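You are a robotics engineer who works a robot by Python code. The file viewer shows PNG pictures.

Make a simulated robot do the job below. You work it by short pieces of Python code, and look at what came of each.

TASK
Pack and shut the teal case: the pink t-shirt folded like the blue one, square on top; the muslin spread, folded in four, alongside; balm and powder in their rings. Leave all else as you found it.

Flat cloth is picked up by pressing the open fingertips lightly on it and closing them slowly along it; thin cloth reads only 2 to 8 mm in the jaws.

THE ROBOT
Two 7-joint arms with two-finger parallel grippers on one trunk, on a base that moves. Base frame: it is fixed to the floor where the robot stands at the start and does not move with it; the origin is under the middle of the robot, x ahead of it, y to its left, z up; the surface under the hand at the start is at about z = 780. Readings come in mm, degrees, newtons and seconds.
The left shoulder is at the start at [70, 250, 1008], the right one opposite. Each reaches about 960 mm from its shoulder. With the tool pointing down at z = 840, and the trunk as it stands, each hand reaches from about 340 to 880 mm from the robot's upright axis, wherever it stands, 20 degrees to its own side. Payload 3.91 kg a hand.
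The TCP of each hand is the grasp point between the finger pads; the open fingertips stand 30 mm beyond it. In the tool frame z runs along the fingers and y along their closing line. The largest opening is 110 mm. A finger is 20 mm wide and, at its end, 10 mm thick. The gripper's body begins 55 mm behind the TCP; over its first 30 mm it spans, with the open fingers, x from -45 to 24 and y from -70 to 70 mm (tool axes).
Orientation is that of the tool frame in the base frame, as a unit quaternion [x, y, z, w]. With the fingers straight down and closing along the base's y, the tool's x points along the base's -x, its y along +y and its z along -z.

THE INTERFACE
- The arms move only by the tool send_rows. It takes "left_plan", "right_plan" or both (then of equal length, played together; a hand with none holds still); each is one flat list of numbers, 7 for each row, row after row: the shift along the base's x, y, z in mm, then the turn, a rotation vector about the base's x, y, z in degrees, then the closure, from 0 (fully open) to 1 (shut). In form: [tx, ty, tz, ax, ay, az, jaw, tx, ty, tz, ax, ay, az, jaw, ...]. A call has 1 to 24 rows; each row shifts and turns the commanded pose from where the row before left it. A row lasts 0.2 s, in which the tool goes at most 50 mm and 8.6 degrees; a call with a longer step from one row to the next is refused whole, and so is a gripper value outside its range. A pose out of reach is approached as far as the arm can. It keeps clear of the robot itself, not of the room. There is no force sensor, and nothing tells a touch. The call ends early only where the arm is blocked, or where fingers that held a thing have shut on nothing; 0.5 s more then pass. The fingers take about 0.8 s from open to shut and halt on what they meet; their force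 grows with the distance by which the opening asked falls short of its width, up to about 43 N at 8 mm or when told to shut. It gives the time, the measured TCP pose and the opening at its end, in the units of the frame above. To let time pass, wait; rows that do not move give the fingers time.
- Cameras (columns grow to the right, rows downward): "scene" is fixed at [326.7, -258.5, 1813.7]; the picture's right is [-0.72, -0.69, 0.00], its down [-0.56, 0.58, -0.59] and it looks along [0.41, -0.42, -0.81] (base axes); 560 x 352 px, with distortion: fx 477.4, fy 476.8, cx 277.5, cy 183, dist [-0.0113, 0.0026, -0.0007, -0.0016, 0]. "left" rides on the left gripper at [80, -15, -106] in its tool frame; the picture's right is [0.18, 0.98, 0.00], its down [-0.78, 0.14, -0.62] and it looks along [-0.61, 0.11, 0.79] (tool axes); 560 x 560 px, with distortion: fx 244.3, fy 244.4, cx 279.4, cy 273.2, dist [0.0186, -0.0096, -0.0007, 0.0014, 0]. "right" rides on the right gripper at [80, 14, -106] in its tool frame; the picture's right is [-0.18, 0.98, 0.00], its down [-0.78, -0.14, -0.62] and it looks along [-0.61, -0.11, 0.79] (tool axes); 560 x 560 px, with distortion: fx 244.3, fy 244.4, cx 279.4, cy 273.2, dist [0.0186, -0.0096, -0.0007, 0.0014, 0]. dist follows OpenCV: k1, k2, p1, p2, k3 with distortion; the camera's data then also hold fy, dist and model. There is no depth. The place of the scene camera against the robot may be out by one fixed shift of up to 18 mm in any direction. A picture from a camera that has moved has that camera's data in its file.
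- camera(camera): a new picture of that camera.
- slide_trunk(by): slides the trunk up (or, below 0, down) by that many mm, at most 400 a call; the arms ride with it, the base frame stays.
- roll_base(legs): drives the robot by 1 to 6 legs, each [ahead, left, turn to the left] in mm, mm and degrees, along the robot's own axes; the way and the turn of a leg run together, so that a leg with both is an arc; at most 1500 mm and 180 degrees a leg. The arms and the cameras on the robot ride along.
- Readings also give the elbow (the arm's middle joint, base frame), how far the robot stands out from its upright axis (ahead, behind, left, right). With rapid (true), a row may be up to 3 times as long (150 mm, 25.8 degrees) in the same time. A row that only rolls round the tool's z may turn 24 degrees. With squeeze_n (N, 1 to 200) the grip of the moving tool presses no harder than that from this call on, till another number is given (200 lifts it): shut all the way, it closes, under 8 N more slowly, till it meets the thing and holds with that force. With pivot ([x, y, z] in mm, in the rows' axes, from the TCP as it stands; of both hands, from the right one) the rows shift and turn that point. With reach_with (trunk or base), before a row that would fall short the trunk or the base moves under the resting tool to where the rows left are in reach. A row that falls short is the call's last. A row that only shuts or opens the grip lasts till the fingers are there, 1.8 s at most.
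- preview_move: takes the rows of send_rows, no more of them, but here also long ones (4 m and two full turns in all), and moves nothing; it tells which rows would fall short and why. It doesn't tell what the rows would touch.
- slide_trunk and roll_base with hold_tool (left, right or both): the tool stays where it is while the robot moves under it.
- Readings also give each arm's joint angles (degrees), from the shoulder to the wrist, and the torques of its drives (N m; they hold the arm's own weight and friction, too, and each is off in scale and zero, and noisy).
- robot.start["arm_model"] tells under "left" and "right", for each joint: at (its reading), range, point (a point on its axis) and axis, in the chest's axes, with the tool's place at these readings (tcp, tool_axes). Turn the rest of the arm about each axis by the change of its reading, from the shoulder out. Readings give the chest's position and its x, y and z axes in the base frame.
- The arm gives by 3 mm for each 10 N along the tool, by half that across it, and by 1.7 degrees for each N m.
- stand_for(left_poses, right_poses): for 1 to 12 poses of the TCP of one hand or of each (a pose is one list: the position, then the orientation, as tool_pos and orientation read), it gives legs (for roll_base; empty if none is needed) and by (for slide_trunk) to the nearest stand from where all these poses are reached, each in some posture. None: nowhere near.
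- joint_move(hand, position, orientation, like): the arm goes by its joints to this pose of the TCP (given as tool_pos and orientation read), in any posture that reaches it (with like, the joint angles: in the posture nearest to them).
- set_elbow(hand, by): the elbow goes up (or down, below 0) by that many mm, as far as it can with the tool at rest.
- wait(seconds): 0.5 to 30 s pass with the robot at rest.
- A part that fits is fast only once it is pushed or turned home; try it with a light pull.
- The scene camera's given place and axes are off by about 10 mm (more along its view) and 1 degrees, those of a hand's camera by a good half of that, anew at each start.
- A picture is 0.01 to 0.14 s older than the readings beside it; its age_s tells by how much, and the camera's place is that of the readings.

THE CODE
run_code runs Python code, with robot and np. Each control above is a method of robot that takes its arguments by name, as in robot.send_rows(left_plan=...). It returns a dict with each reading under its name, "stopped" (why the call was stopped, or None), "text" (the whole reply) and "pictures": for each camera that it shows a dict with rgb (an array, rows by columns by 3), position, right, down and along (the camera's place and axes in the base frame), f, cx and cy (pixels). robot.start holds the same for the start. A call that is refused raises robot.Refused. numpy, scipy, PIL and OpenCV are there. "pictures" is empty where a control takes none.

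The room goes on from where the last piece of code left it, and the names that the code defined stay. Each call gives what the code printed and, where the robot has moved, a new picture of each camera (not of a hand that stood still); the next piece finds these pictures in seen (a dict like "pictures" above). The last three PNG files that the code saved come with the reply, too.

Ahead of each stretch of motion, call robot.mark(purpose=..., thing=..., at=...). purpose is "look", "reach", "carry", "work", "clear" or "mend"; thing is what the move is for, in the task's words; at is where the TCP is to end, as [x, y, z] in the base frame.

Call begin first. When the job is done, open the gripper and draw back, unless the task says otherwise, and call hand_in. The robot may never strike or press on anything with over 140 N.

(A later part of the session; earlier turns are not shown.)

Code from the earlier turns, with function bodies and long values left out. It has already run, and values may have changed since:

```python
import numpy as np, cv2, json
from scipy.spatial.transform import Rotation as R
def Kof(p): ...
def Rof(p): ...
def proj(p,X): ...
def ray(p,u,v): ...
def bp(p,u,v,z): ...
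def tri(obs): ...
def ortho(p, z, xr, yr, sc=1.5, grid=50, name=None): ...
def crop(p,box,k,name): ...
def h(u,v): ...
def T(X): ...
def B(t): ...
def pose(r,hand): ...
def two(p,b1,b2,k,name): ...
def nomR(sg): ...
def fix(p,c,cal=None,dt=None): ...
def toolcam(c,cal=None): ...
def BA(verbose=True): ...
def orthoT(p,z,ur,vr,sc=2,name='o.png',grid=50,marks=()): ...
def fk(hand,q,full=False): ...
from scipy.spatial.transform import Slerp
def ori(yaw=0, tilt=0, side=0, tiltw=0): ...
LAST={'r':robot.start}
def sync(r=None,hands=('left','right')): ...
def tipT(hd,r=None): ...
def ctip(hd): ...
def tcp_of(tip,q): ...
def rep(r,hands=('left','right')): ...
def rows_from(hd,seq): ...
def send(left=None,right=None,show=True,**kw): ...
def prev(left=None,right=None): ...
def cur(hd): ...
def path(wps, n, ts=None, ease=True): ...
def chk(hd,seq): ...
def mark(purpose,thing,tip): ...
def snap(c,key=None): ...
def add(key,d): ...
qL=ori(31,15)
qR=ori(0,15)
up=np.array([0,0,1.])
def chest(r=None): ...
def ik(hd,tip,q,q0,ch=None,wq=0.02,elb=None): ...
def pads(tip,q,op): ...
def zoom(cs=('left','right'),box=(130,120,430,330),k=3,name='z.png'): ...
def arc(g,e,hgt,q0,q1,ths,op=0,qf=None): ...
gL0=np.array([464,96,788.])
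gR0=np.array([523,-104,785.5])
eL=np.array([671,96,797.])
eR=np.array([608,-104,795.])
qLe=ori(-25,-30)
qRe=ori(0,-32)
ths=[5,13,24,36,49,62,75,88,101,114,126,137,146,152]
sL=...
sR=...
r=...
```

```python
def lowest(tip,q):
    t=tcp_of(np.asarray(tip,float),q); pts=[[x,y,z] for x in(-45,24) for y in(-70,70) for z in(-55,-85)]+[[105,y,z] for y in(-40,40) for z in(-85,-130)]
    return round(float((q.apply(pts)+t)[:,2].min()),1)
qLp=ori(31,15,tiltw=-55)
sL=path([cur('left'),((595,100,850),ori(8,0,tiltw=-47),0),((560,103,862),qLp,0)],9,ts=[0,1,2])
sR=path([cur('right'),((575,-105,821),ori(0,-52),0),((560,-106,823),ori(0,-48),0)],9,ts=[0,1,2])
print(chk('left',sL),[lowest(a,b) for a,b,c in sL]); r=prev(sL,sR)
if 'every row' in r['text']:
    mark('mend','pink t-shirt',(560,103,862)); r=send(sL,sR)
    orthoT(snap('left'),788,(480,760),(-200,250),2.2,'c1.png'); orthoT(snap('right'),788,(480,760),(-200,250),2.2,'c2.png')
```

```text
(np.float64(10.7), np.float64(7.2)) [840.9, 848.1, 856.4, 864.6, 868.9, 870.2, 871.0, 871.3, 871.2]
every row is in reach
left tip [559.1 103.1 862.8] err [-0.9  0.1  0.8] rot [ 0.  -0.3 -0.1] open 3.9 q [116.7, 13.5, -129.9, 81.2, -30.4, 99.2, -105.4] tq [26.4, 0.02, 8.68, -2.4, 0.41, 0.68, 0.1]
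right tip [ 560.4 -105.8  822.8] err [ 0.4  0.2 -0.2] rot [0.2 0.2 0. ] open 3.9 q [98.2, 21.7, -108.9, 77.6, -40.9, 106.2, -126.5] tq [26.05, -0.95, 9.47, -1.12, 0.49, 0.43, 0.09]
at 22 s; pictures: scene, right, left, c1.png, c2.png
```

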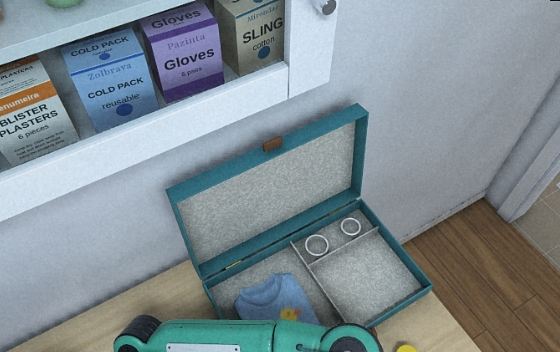

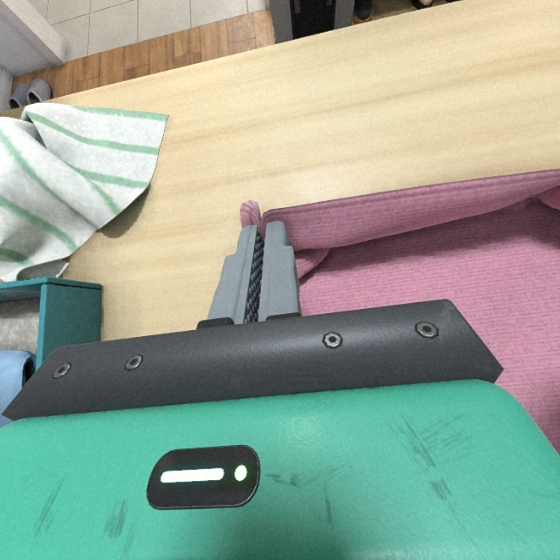

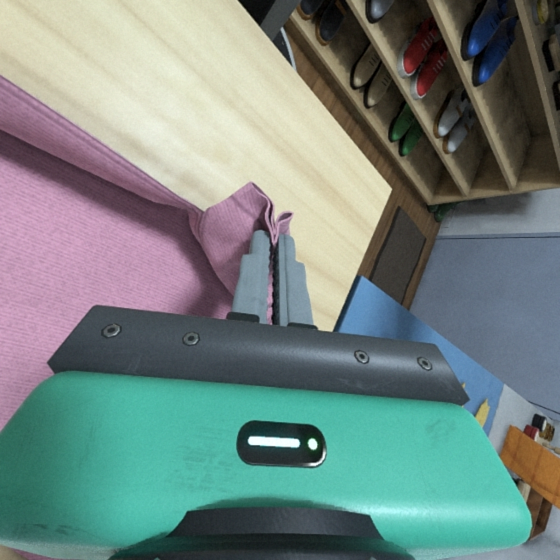

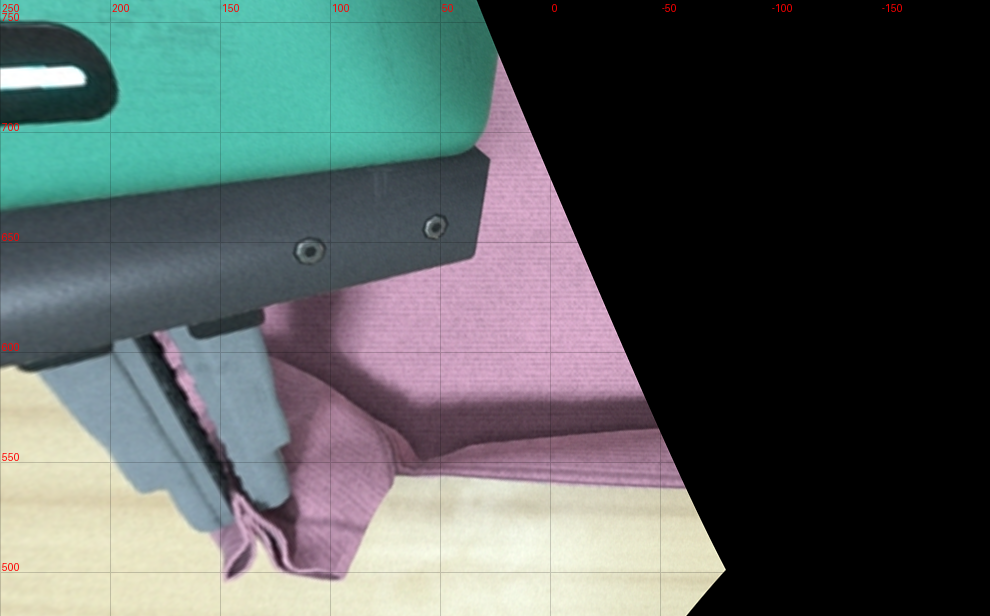

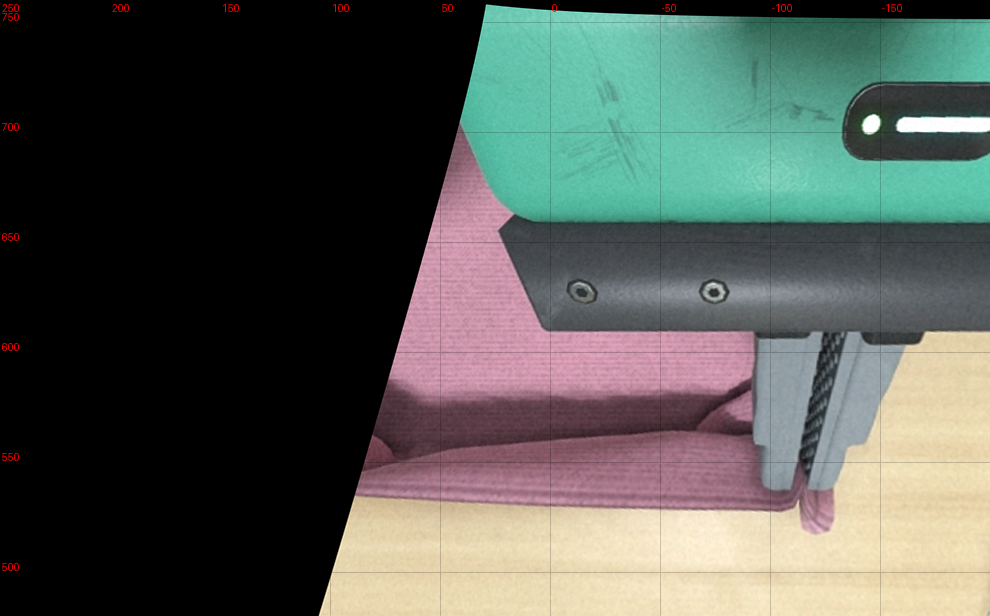

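```python
qLe=ori(31,15,tiltw=-66); qRe=ori(0,-57)
a=path([cur('left'),((598,102,850),ori(31,15,tiltw=-61),0),((623,101,828),qLe,0)],6,ts=[0,1,2])
b=path([cur('right'),((578,-105,818),ori(0,-53),0),((592,-105,808),qRe,0)],6,ts=[0,1,2])
a2=[((625,101,827),qLe,16),((630,101,826),qLe,30)]; b2=[((594,-106,808),qRe,16),((598,-108,807),qRe,30)]
a3=path([a2[-1],((690,98,852),ori(31,15,tiltw=-55),36),((725,96,895),ori(18,0,tiltw=-22),36)],7,ts=[0,1,2])
b3=path([b2[-1],((648,-110,830),ori(0,-46),36),((690,-112,890),ori(0,-20),36)],7,ts=[0,1,2])
print(chk('left',a+a2+a3),chk('right',b+b2+b3),[lowest(x,y) for x,y,z in a+a2+a3],[lowest(x,y) for x,y,z in b+b2+b3]); r=prev(a+a2+a3,b+b2+b3)
if 'every row' in r['text']:
    mark('work','pink t-shirt',(623,101,828)); r=send(a,b)
    mark('clear','pink t-shirt',(725,96,895)); r=send(a2+a3,b2+b3)
    orthoT(snap('left'),788,(500,900),(-200,250),2.2,'c1.png'); orthoT(snap('right'),788,(500,900),(-200,250),2.2,'c2.png')
```

```text
(np.float64(20.9), np.float64(8.1)) (np.float64(23.8), np.float64(8.8)) [866.4, 858.3, 847.8, 836.4, 824.9, 816.4, 815.4, 814.4, 822.4, 835.2, 851.9, 875.7, 905.1, 931.1, 949.7] [843.7, 839.1, 833.2, 827.2, 821.1, 816.6, 816.6, 815.6, 821.1, 831.9, 847.7, 871.0, 902.7, 932.7, 954.5]
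every row is in reach
left tip [622.1 100.9 828.9] err [-0.9 -0.1  0.9] rot [ 0.1 -0.2  0.2] open 3.9 q [105.2, 4.3, -134.4, 55.3, -26.4, 114.5, -116.5] tq [30.39, 1.07, 6.85, -2.33, 0.1, 0.77, 0.14]
right tip [ 592.5 -105.   808.2] err [ 0.5 -0.   0.2] rot [-0.   0.1 -0. ] open 3.9 q [95.5, 14.8, -114.2, 62.2, -35.0, 114.6, -133.8] tq [28.07, -0.82, 7.99, -1.93, 0.5, 0.62, 0.07]
Traceback (most recent call last):
  File "code23", line 10, in <module>
    mark('clear','pink t-shirt',(725,96,895)); r=send(a2+a3,b2+b3)
                                                 ~~~~^^^^^^^^^^^^^
  File "code8", line 36, in send
    r=robot.send_rows(**args,**kw); CMD.update(new); LAST['r']=r
Refused: row 7 steps farther than a row can; nothing moved
at 24 s; pictures: scene, right, left
```

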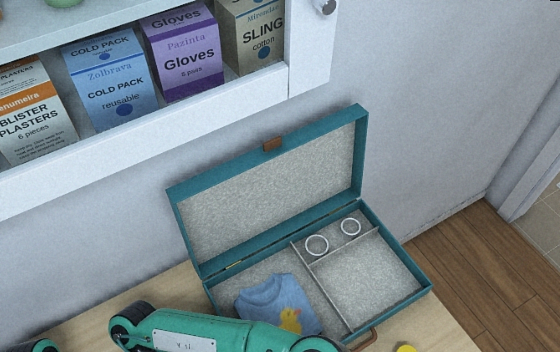

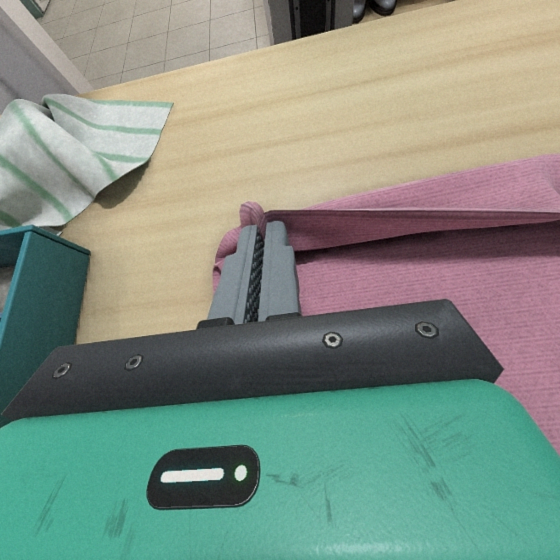

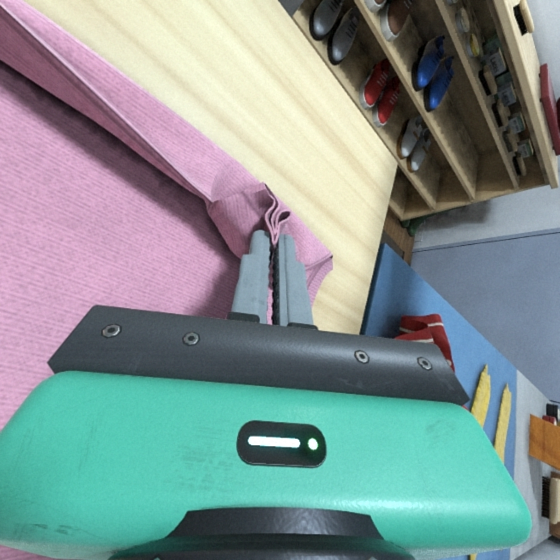

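```python
orthoT(snap('left'),788,(480,760),(-200,250),2.2,'c3.png')
a3=path([a2[-1],((690,98,852),ori(31,15,tiltw=-55),36),((725,96,895),ori(18,0,tiltw=-22),36)],9,ts=[0,1,2])
b3=path([b2[-1],((648,-110,830),ori(0,-46),36),((690,-112,890),ori(0,-20),36)],9,ts=[0,1,2])
mark('clear','pink t-shirt',(725,96,895)); r=send(a2+a3,b2+b3)
orthoT(snap('left'),788,(500,900),(-200,250),2.2,'c1.png'); orthoT(snap('right'),788,(500,900),(-200,250),2.2,'c2.png')
```

```text
left tip [724.6  96.2 895.7] err [-0.4  0.2  0.7] rot [-0.1  0.   0. ] open 35.4 q [112.7, 8.0, -126.2, 52.0, -39.6, 98.7, -128.1] tq [29.4, 0.23, 6.64, -3.15, 0.22, 0.46, 0.04]
right tip [ 690.4 -111.3  890. ] err [0.4 0.7 0. ] rot [ 0.3  0.2 -0. ] open 36.9 q [111.2, 16.4, -115.3, 65.4, -50.0, 97.1, -137.9] tq [26.78, -1.08, 8.18, -3.85, 0.24, 0.3, 0.06]
at 27 s; pictures: scene, right, left, c3.png, c1.png, c2.png
```

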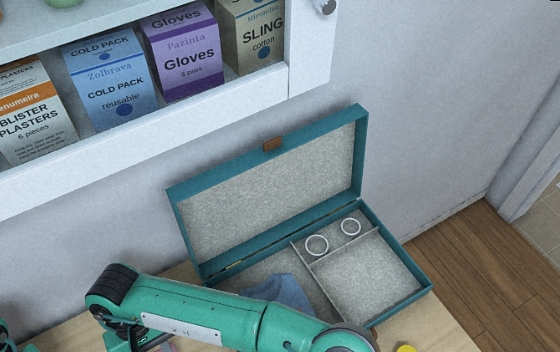

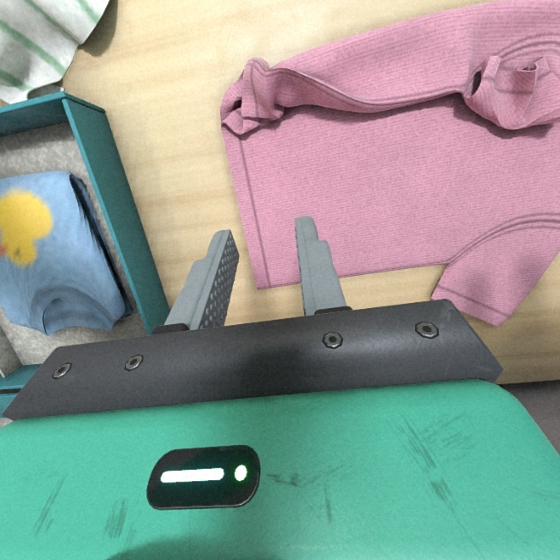

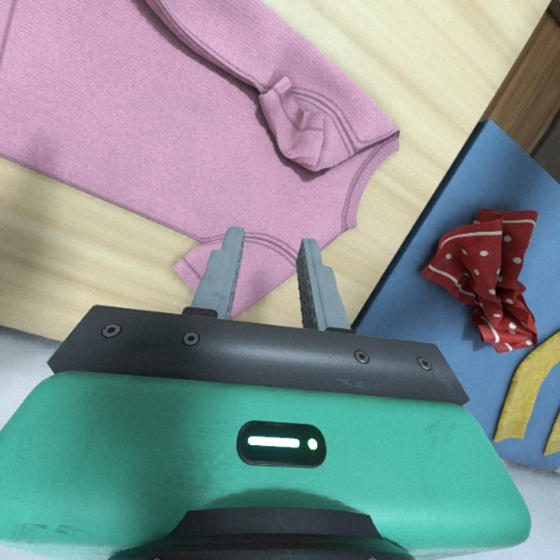

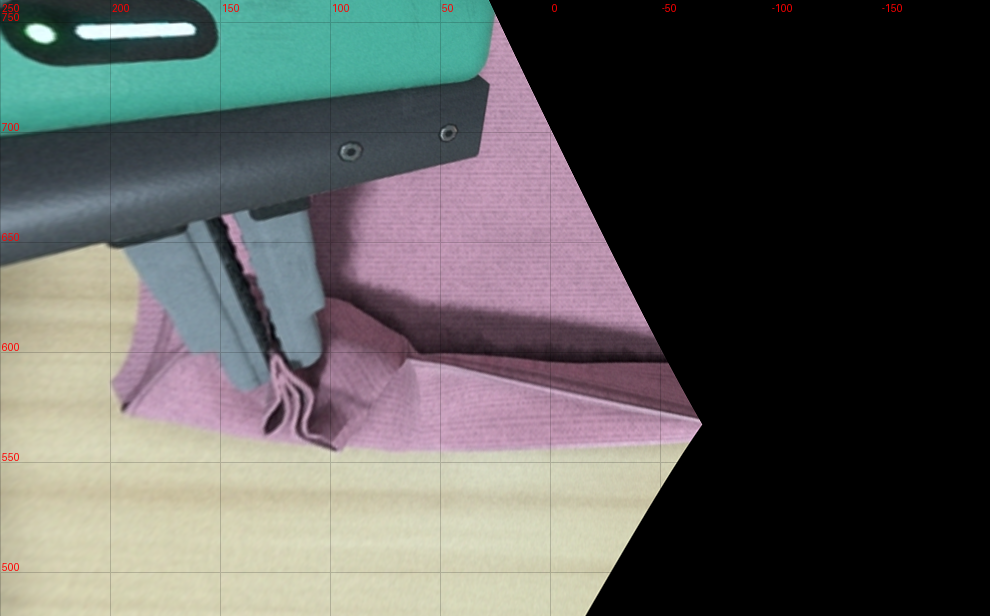

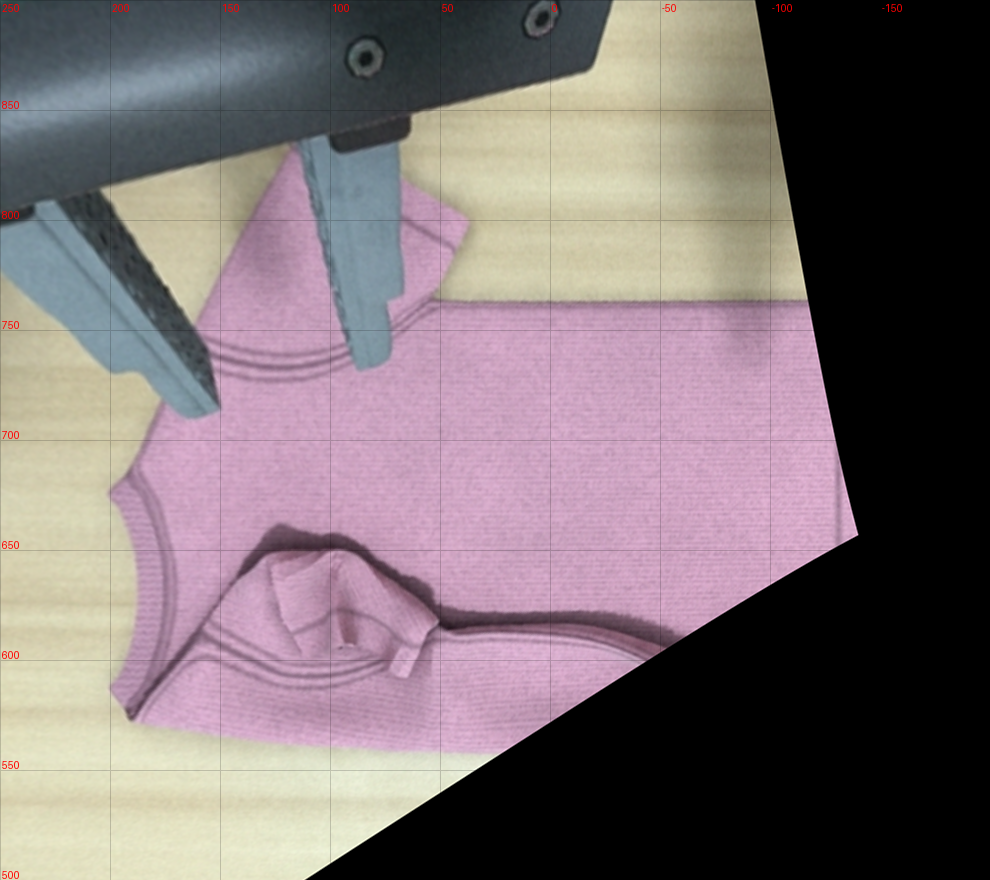

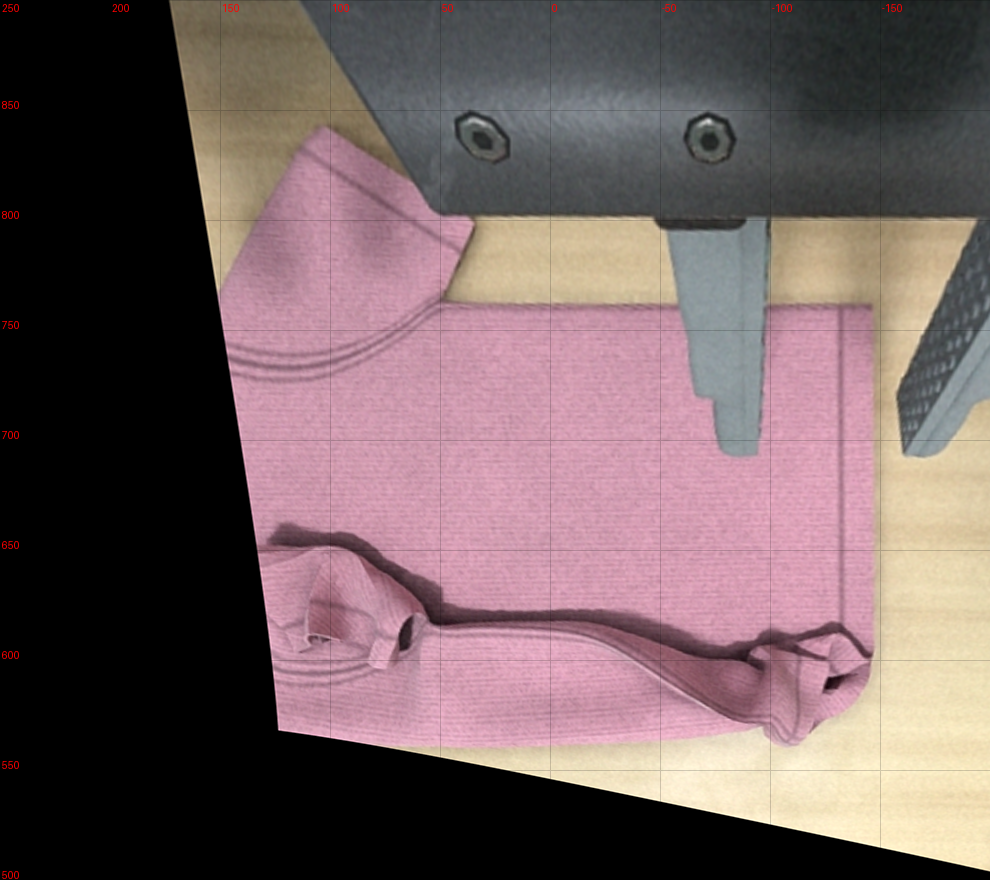

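```python
Lp=snap('left');Rp=snap('right')
crop(Lp,(230,50,410,200),6,'c1.png'); crop(Rp,(205,30,405,150),6,'c2.png'); crop(Rp,(440,20,560,150),7,'c3.png')
print(T(Lp['position']),T(Rp['position']))
```

```text
[ 705.1   61.  1049. ] [ 666.9  -91.4 1034.1]
at 27 s; pictures: c1.png, c2.png, c3.png
```

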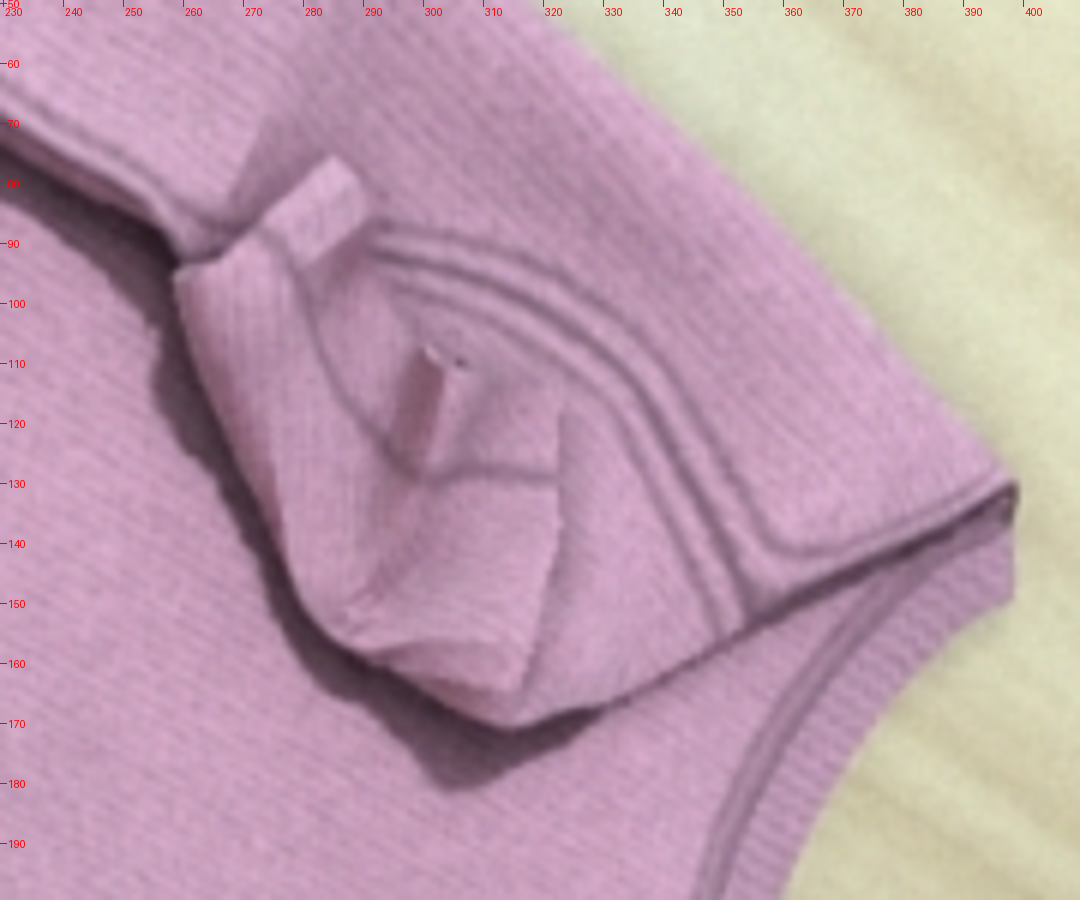

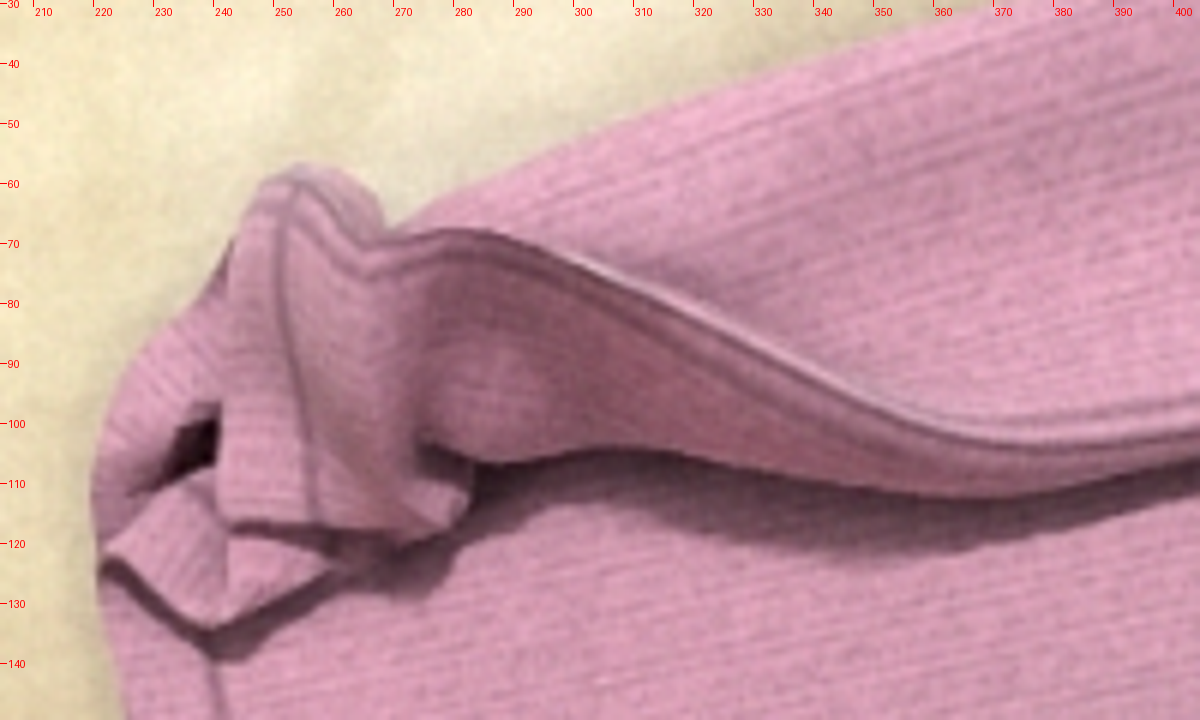

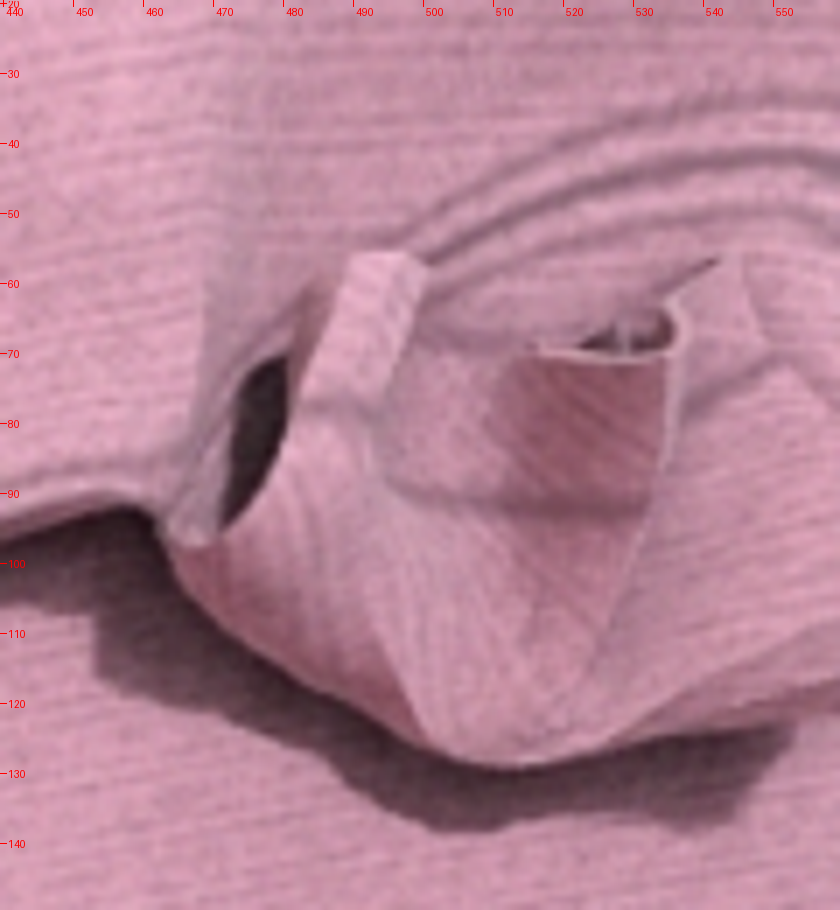

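```python
for nm,l,r_ in [('corner1',(285,75),(489,55.5)),('corner2',(290,81),(500,57)),('armpit',(259,93),(463,96)),('seam',(272.5,87),(481.5,77)),('pleat',(301,108),(535,70.5)),('pleatseam',(299,129),(532.5,92)),('cuff+v',(323,112),(545,56)),('edge seam',(322,129.5),(550.5,70.5)),('farcuff',(173.5,267),(431,297)),('fararmpit',(199.5,243),(446,263))]:
    X,e=tri([(Lp,*l),(Rp,*r_)]); print(nm,T(X),e)
```

```text
corner1 [599.   64.4 802.9] [array([-0.6,  0.9]), array([ 0.6, -1.4])]
corner2 [602.2  69.9 806.3] [array([-0.8,  1.1]), array([ 0.8, -1.7])]
armpit [620.5  50.4 798.1] [array([-0.8,  1.2]), array([ 0.7, -1.8])]
seam [612.3  58.9 804.4] [array([-0.4,  0.6]), array([ 0.4, -0.9])]
pleat [617.9  86.5 816.6] [array([-0.4,  0.5]), array([ 0.5, -0.9])]
pleatseam [629.5  93.5 807.9] [array([-0.4,  0.5]), array([ 0.4, -0.9])]
cuff+v [604.6 107.9 798.7] [array([-1.2,  1.5]), array([ 1.4, -2.6])]
edge seam [615.2 115.1 795.7] [array([-0.4,  0.5]), array([ 0.5, -0.9])]
farcuff [801.3  37.6 782.5] [array([ 0.2, -0.2]), array([-0. ,  0.3])]
fararmpit [766.1  52.4 780.7] [array([ 0.4, -0.5]), array([-0.1,  0.7])]
at 27 s; pictures: none, as the robot has not moved
```

```python
qa=ori(35,0); qb=ori(-23,0)
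a=path([cur('left'),((600,92,862),ori(30,0),22),((570,90,822),qa,22),((574,89,797),qa,22)],9,ts=[0,1.6,2.4,3.1])
b=path([cur('right'),((580,-102,862),ori(-16,0),14),((546,-97,822),qb,14),((548,-98,795),qb,14)],9,ts=[0,1.6,2.4,3.1])
a2=path([a[-1],((600,88,793),qa,22),((660,85,791.5),qa,22),((716,82,791),qa,22)],10,ease=False)
b2=path([b[-1],((578,-110,792),qb,14),((605,-123,789),qb,14),((646,-140,788),qb,14)],10,ease=False)
qLf=ori(56.5,-8); qRf=ori(-90,-15)
a3=path([a2[-1],((738,84,815),ori(40,-2),24),((770,88,885),qLf,26)],10)
b3=path([b2[-1],((666,-143,812),ori(-38,-3),18),((715,-138,885),qRf,26)],10)
print(chk('left',a+a2+a3),chk('right',b+b2+b3)); r=prev(a+a2+a3,b+b2+b3)
if 'every row' in r['text'] and max(chk('right',b+b2+b3)[1],chk('left',a+a2+a3)[1])<8.6:
    mark('mend','pink t-shirt',(716,82,791)); r=send(a+a2,b+b2)
    mark('reach','pink t-shirt',(770,88,885)); r=send(a3,b3)
    orthoT(snap('left'),786,(500,900),(-200,250),2.2,'c1.png'); orthoT(snap('right'),786,(500,900),(-200,250),2.2,'c2.png')
```

```text
(np.float64(34.2), np.float64(6.5)) (np.float64(31.1), np.float64(8.5))
every row is in reach
left tip [715.2  82.8 791.4] err [-0.8  0.8  0.4] rot [-0.2  0.2  0.2] open 21.1 q [110.7, 16.9, -122.6, 79.3, -64.0, 69.4, -92.4] tq [28.1, 0.27, 9.66, -1.81, -0.38, -0.03, 0.17]
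right tip [ 646.  -139.2  787.1] err [-0.   0.8 -0.9] rot [ 0.2 -0.2 -0. ] open 13.8 q [116.7, 26.5, -127.1, 97.1, -67.3, 64.5, -99.8] tq [23.86, -1.42, 8.33, -2.74, -0.17, -0.11, 0.16]
left tip [769.6  88.8 885. ] err [-0.4  0.8  0. ] rot [-0.1  0.1 -0. ] open 27.0 q [111.6, 14.5, -117.8, 60.1, -52.8, 81.7, -85.6] tq [29.24, -0.14, 9.38, -1.96, -0.06, -0.09, 0.03]
right tip [ 715.8 -137.5  884.2] err [ 0.8  0.5 -0.8] rot [-0.   0.1  0.1] open 26.8 q [120.4, 27.5, -125.6, 81.8, -47.7, 66.1, -52.7] tq [24.57, -2.89, 8.88, -3.89, 0.05, -0.24, 0.06]
at 33 s; pictures: scene, right, left, c1.png, c2.png
```

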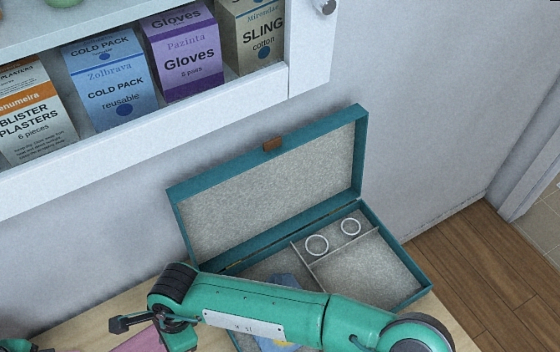

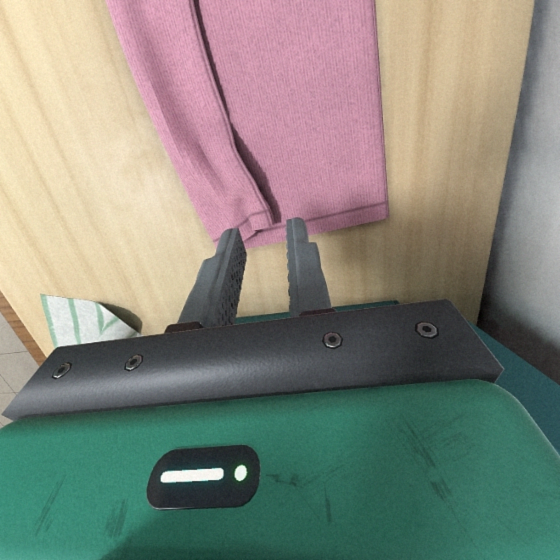

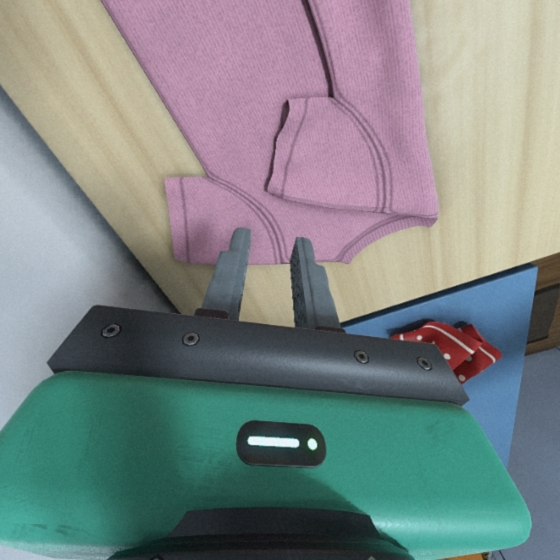

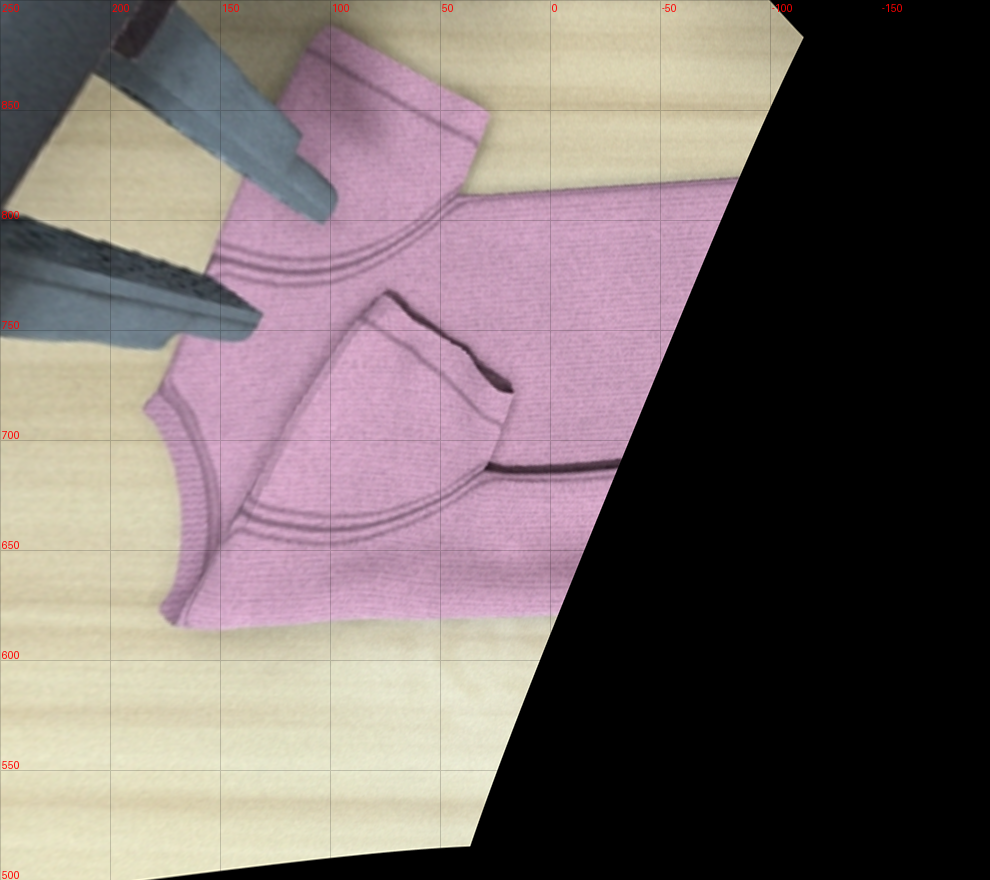

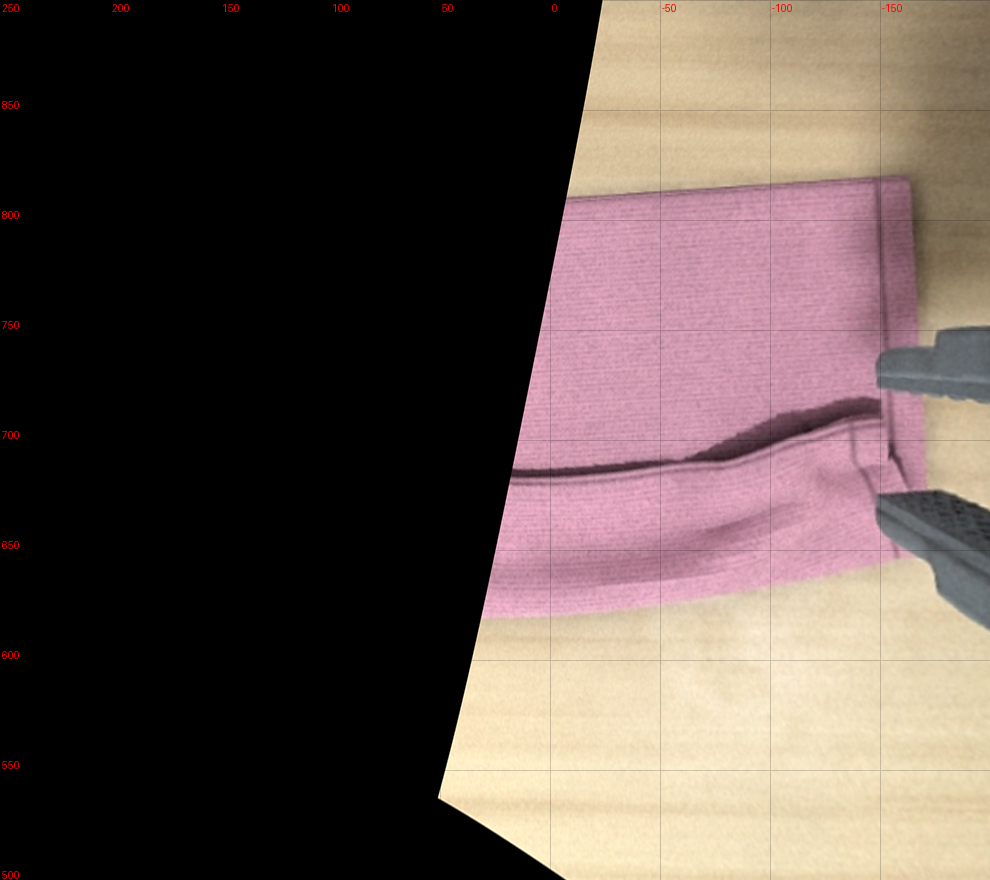

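```python
def tl(op,d=2.0): return -np.degrees(np.arctan(d/(op+10)))
pL=np.array([679,128,783.]); pR=np.array([704,-132,781.])
qa=ori(90,0,tiltw=tl(68)); qb=ori(-90,0,tiltw=tl(42))
a=path([cur('left'),(pL+[12,-5,50],qa,68),(pL+16*up,qa,68)],7)+[(pL+z*up,qa,68) for z in(9,3,0,0)]
b=path([cur('right'),(pR+[2,0,50],qb,42),(pR+16*up,qb,42)],7)+[(pR+z*up,qb,42) for z in(9,3,0,0)]
print(chk('left',a),chk('right',b)); r=prev(a,b)
if 'every row' in r['text'] and max(chk('right',b)[1],chk('left',a)[1])<8.6:
    mark('mend','pink t-shirt',pL); r=send(a,b)
    orthoT(snap('left'),785,(560,860),(-200,250),2.2,'c1.png'); orthoT(snap('right'),783,(560,860),(-200,250),2.2,'c2.png')
```

```text
(np.float64(22.9), np.float64(7.4)) (np.float64(16.1), np.float64(3.9))
every row is in reach
left tip [678.  129.4 787. ] err [-1.   1.4  4. ] rot [ 0.1 -0.2 -0. ] open 68.1 q [113.7, 23.6, -125.6, 89.0, -64.9, 67.4, -36.4] tq [21.57, -1.83, 7.67, -0.85, 0.09, -0.07, 0.05]
right tip [ 704.3 -131.1  783.8] err [0.3 0.9 2.8] rot [-0.1  0.1 -0.1] open 41.9 q [111.2, 21.3, -124.7, 81.6, -63.2, 69.8, -41.7] tq [22.02, -2.14, 6.74, -2.9, -0.13, -0.26, 0.05]
at 36 s; pictures: scene, right, left, c1.png, c2.png
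```

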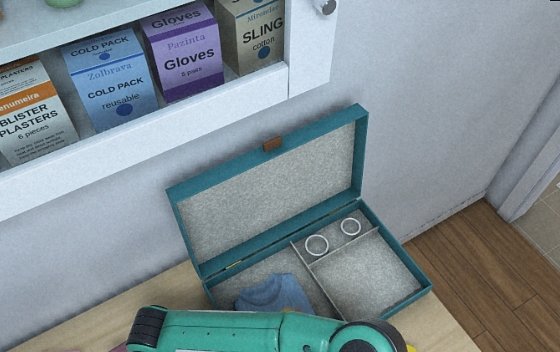

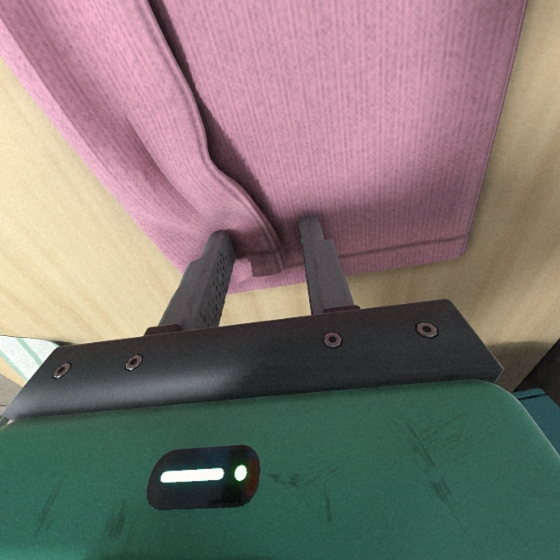

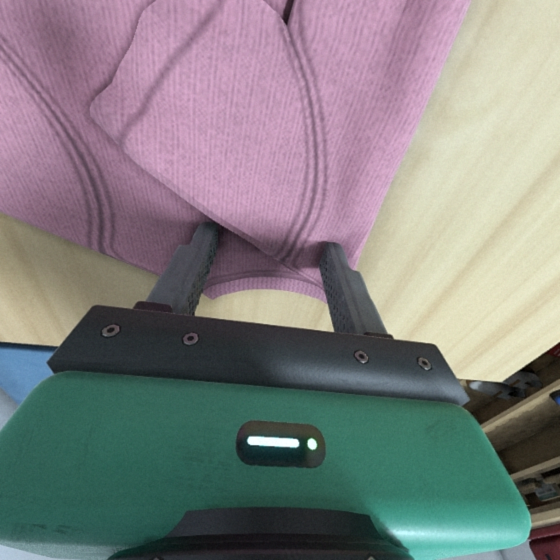

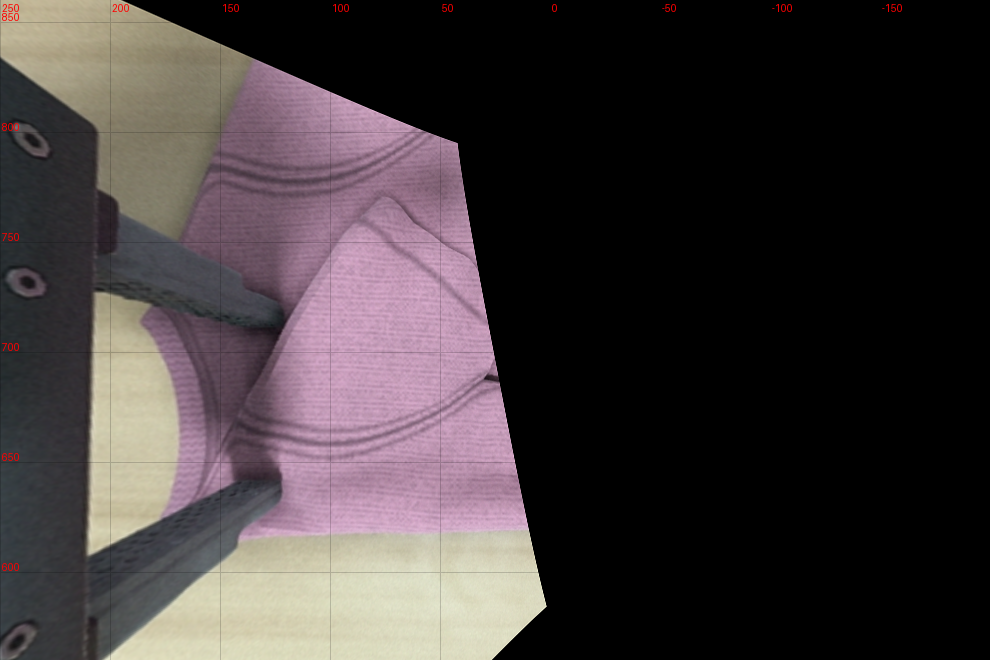

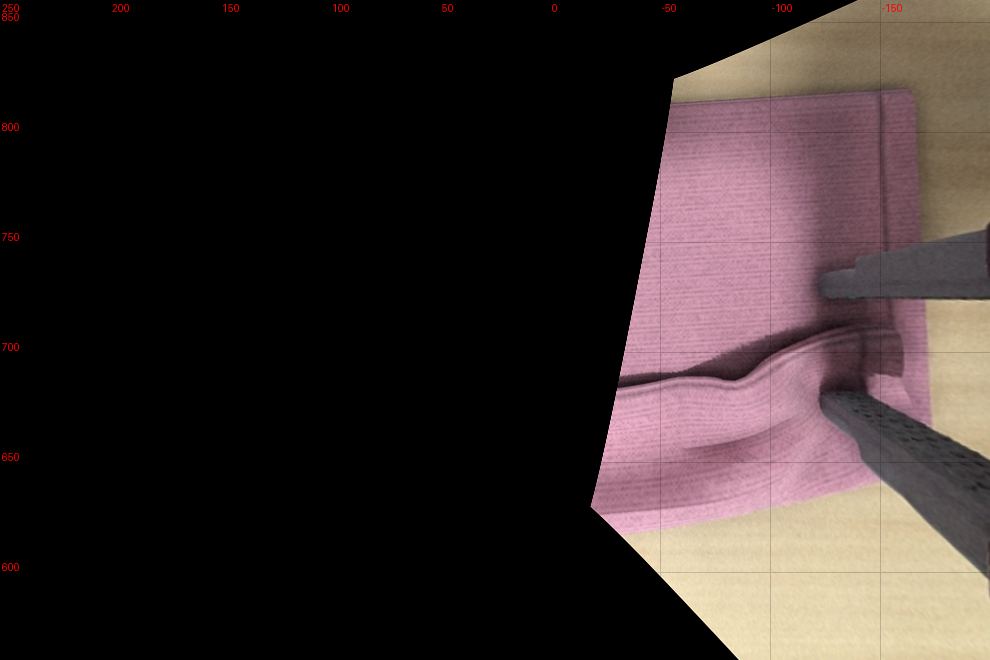

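```python
a=[];b=[]
for s in np.linspace(0,1,9)[1:]:
    oa=68+32*s; ob=42+50*s
    a.append((np.array([718-25*s-(oa+10)/2,128+3*s,783.7]),ori(90,0,tiltw=tl(oa)),oa))
    b.append((np.array([730-35*s-(ob+10)/2,-132+3*s,781]),ori(-90,0,tiltw=tl(ob)),ob))
mark('mend','pink t-shirt',a[-1][0]); r=send(a,b)
orthoT(snap('left'),785,(520,860),(-200,250),2.2,'c1.png'); orthoT(snap('right'),783,(520,860),(-200,250),2.2,'c2.png')
```

```text
left tip [638.4 131.9 786.7] err [0.4 0.9 3. ] rot [-0.  -0.7 -0. ] open 100.1 q [116.4, 26.3, -126.6, 98.3, -67.8, 64.8, -30.3] tq [19.92, -1.26, 7.46, -0.94, 0.45, 0.51, 0.05]
right tip [ 644.9 -128.3  783.5] err [0.9 0.7 2.5] rot [ 0.1 -0.3 -0.2] open 92.0 q [115.6, 25.0, -126.6, 95.8, -66.4, 64.9, -32.5] tq [20.43, -2.27, 6.7, -1.52, 0.3, 0.27, 0.01]
at 38 s; pictures: scene, right, left, c1.png, c2.png
```

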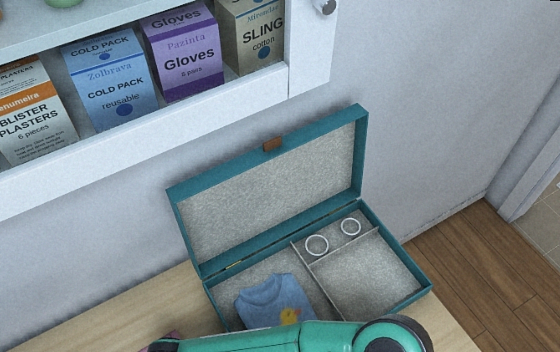

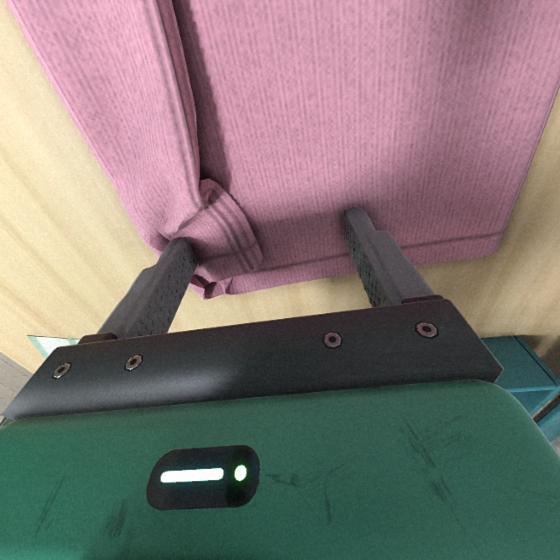

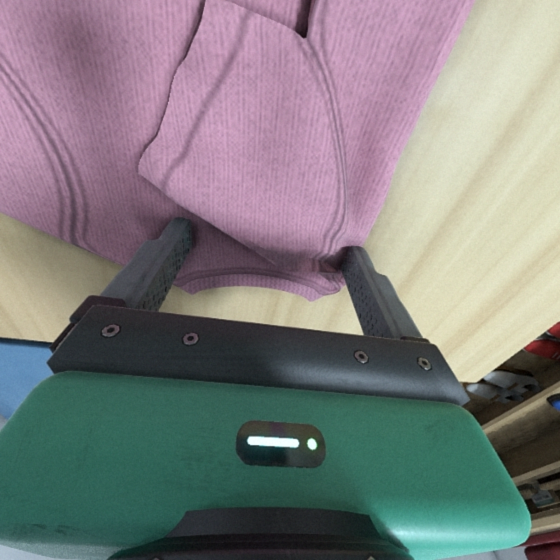

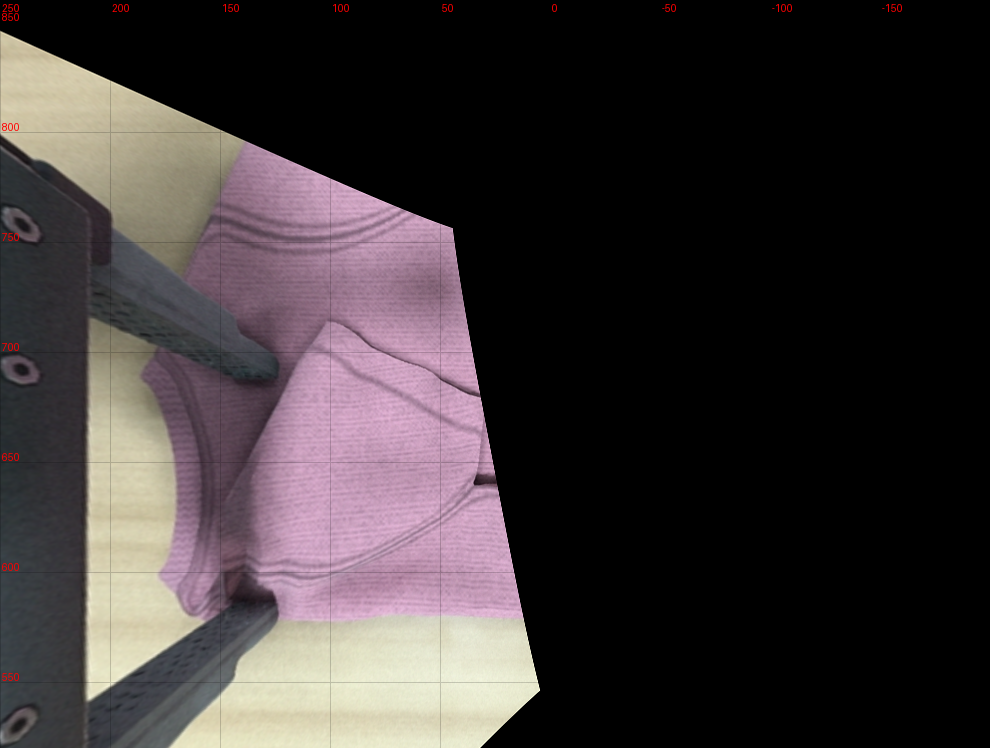

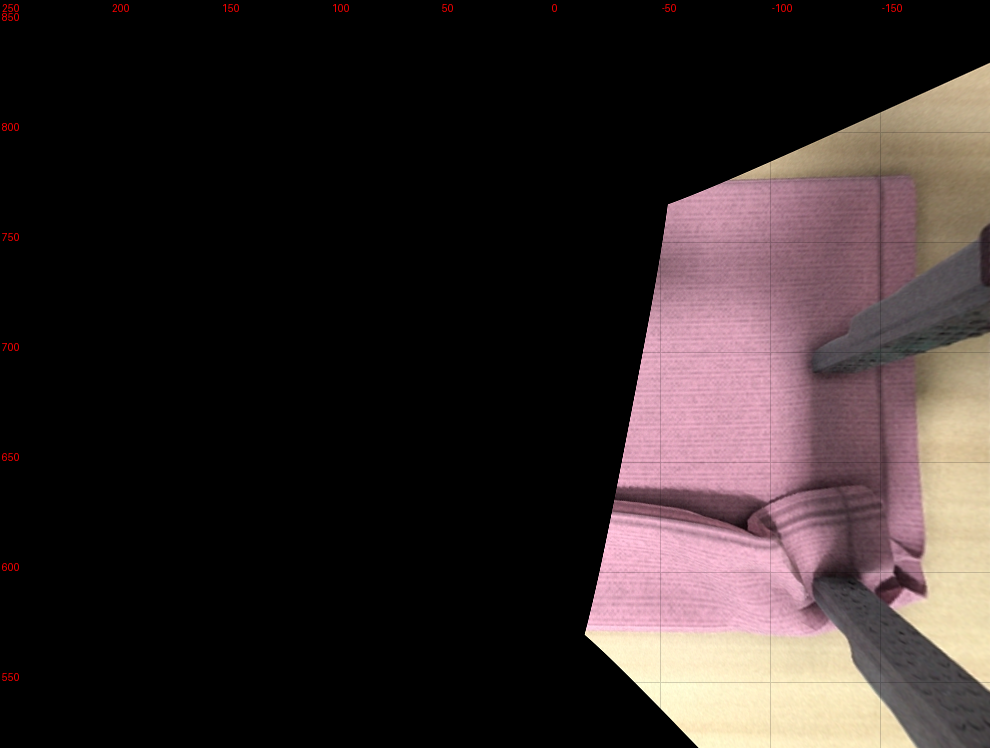

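```python
cl,cr=cur('left'),cur('right')
a=path([cl,(cl[0]+[-38,4,0.5],cl[1],100)],4); b=path([cr,(cr[0]+[-38,4,0.5],cr[1],92)],4)
mark('work','pink t-shirt',a[-1][0]); send(a,b,show=False)
qLf=ori(57,-8); qRf=ori(-90,-12)
a=path([cur('left'),(a[-1][0]+[3,0,30],cl[1],100),((690,108,868),ori(72,-4),60),((770,92,860),qLf,26)],10,ts=[0,1,2.6,4])
b=path([cur('right'),(b[-1][0]+[3,0,34],cr[1],92),((660,-134,868),ori(-90,-6),55),((715,-145,860),qRf,26)],10,ts=[0,1,2.6,4])
print(chk('left',a),chk('right',b))
mark('reach','pink t-shirt',(770,92,860)); send(a,b)
orthoT(snap('left'),785,(500,880),(-200,250),2.2,'c1.png'); orthoT(snap('right'),783,(500,880),(-200,250),2.2,'c2.png')
```

```text
(np.float64(39.2), np.float64(5.7)) (np.float64(27.3), np.float64(2.0))
left tip [769.6  92.9 860.3] err [-0.4  0.9  0.3] rot [ 0.2 -0.3  0.2] open 26.0 q [106.5, 16.8, -110.6, 61.6, -61.1, 83.0, -82.3] tq [30.25, 0.25, 9.64, -1.34, -0.11, -0.08, 0.07]
right tip [ 715.1 -144.6  859.3] err [ 0.1  0.4 -0.7] rot [-0.2  0.2  0.2] open 26.0 q [114.5, 29.5, -118.7, 82.5, -57.6, 69.8, -47.9] tq [25.37, -2.0, 9.27, -3.1, -0.01, -0.26, 0.13]
at 42 s; pictures: scene, right, left, c1.png, c2.png
```

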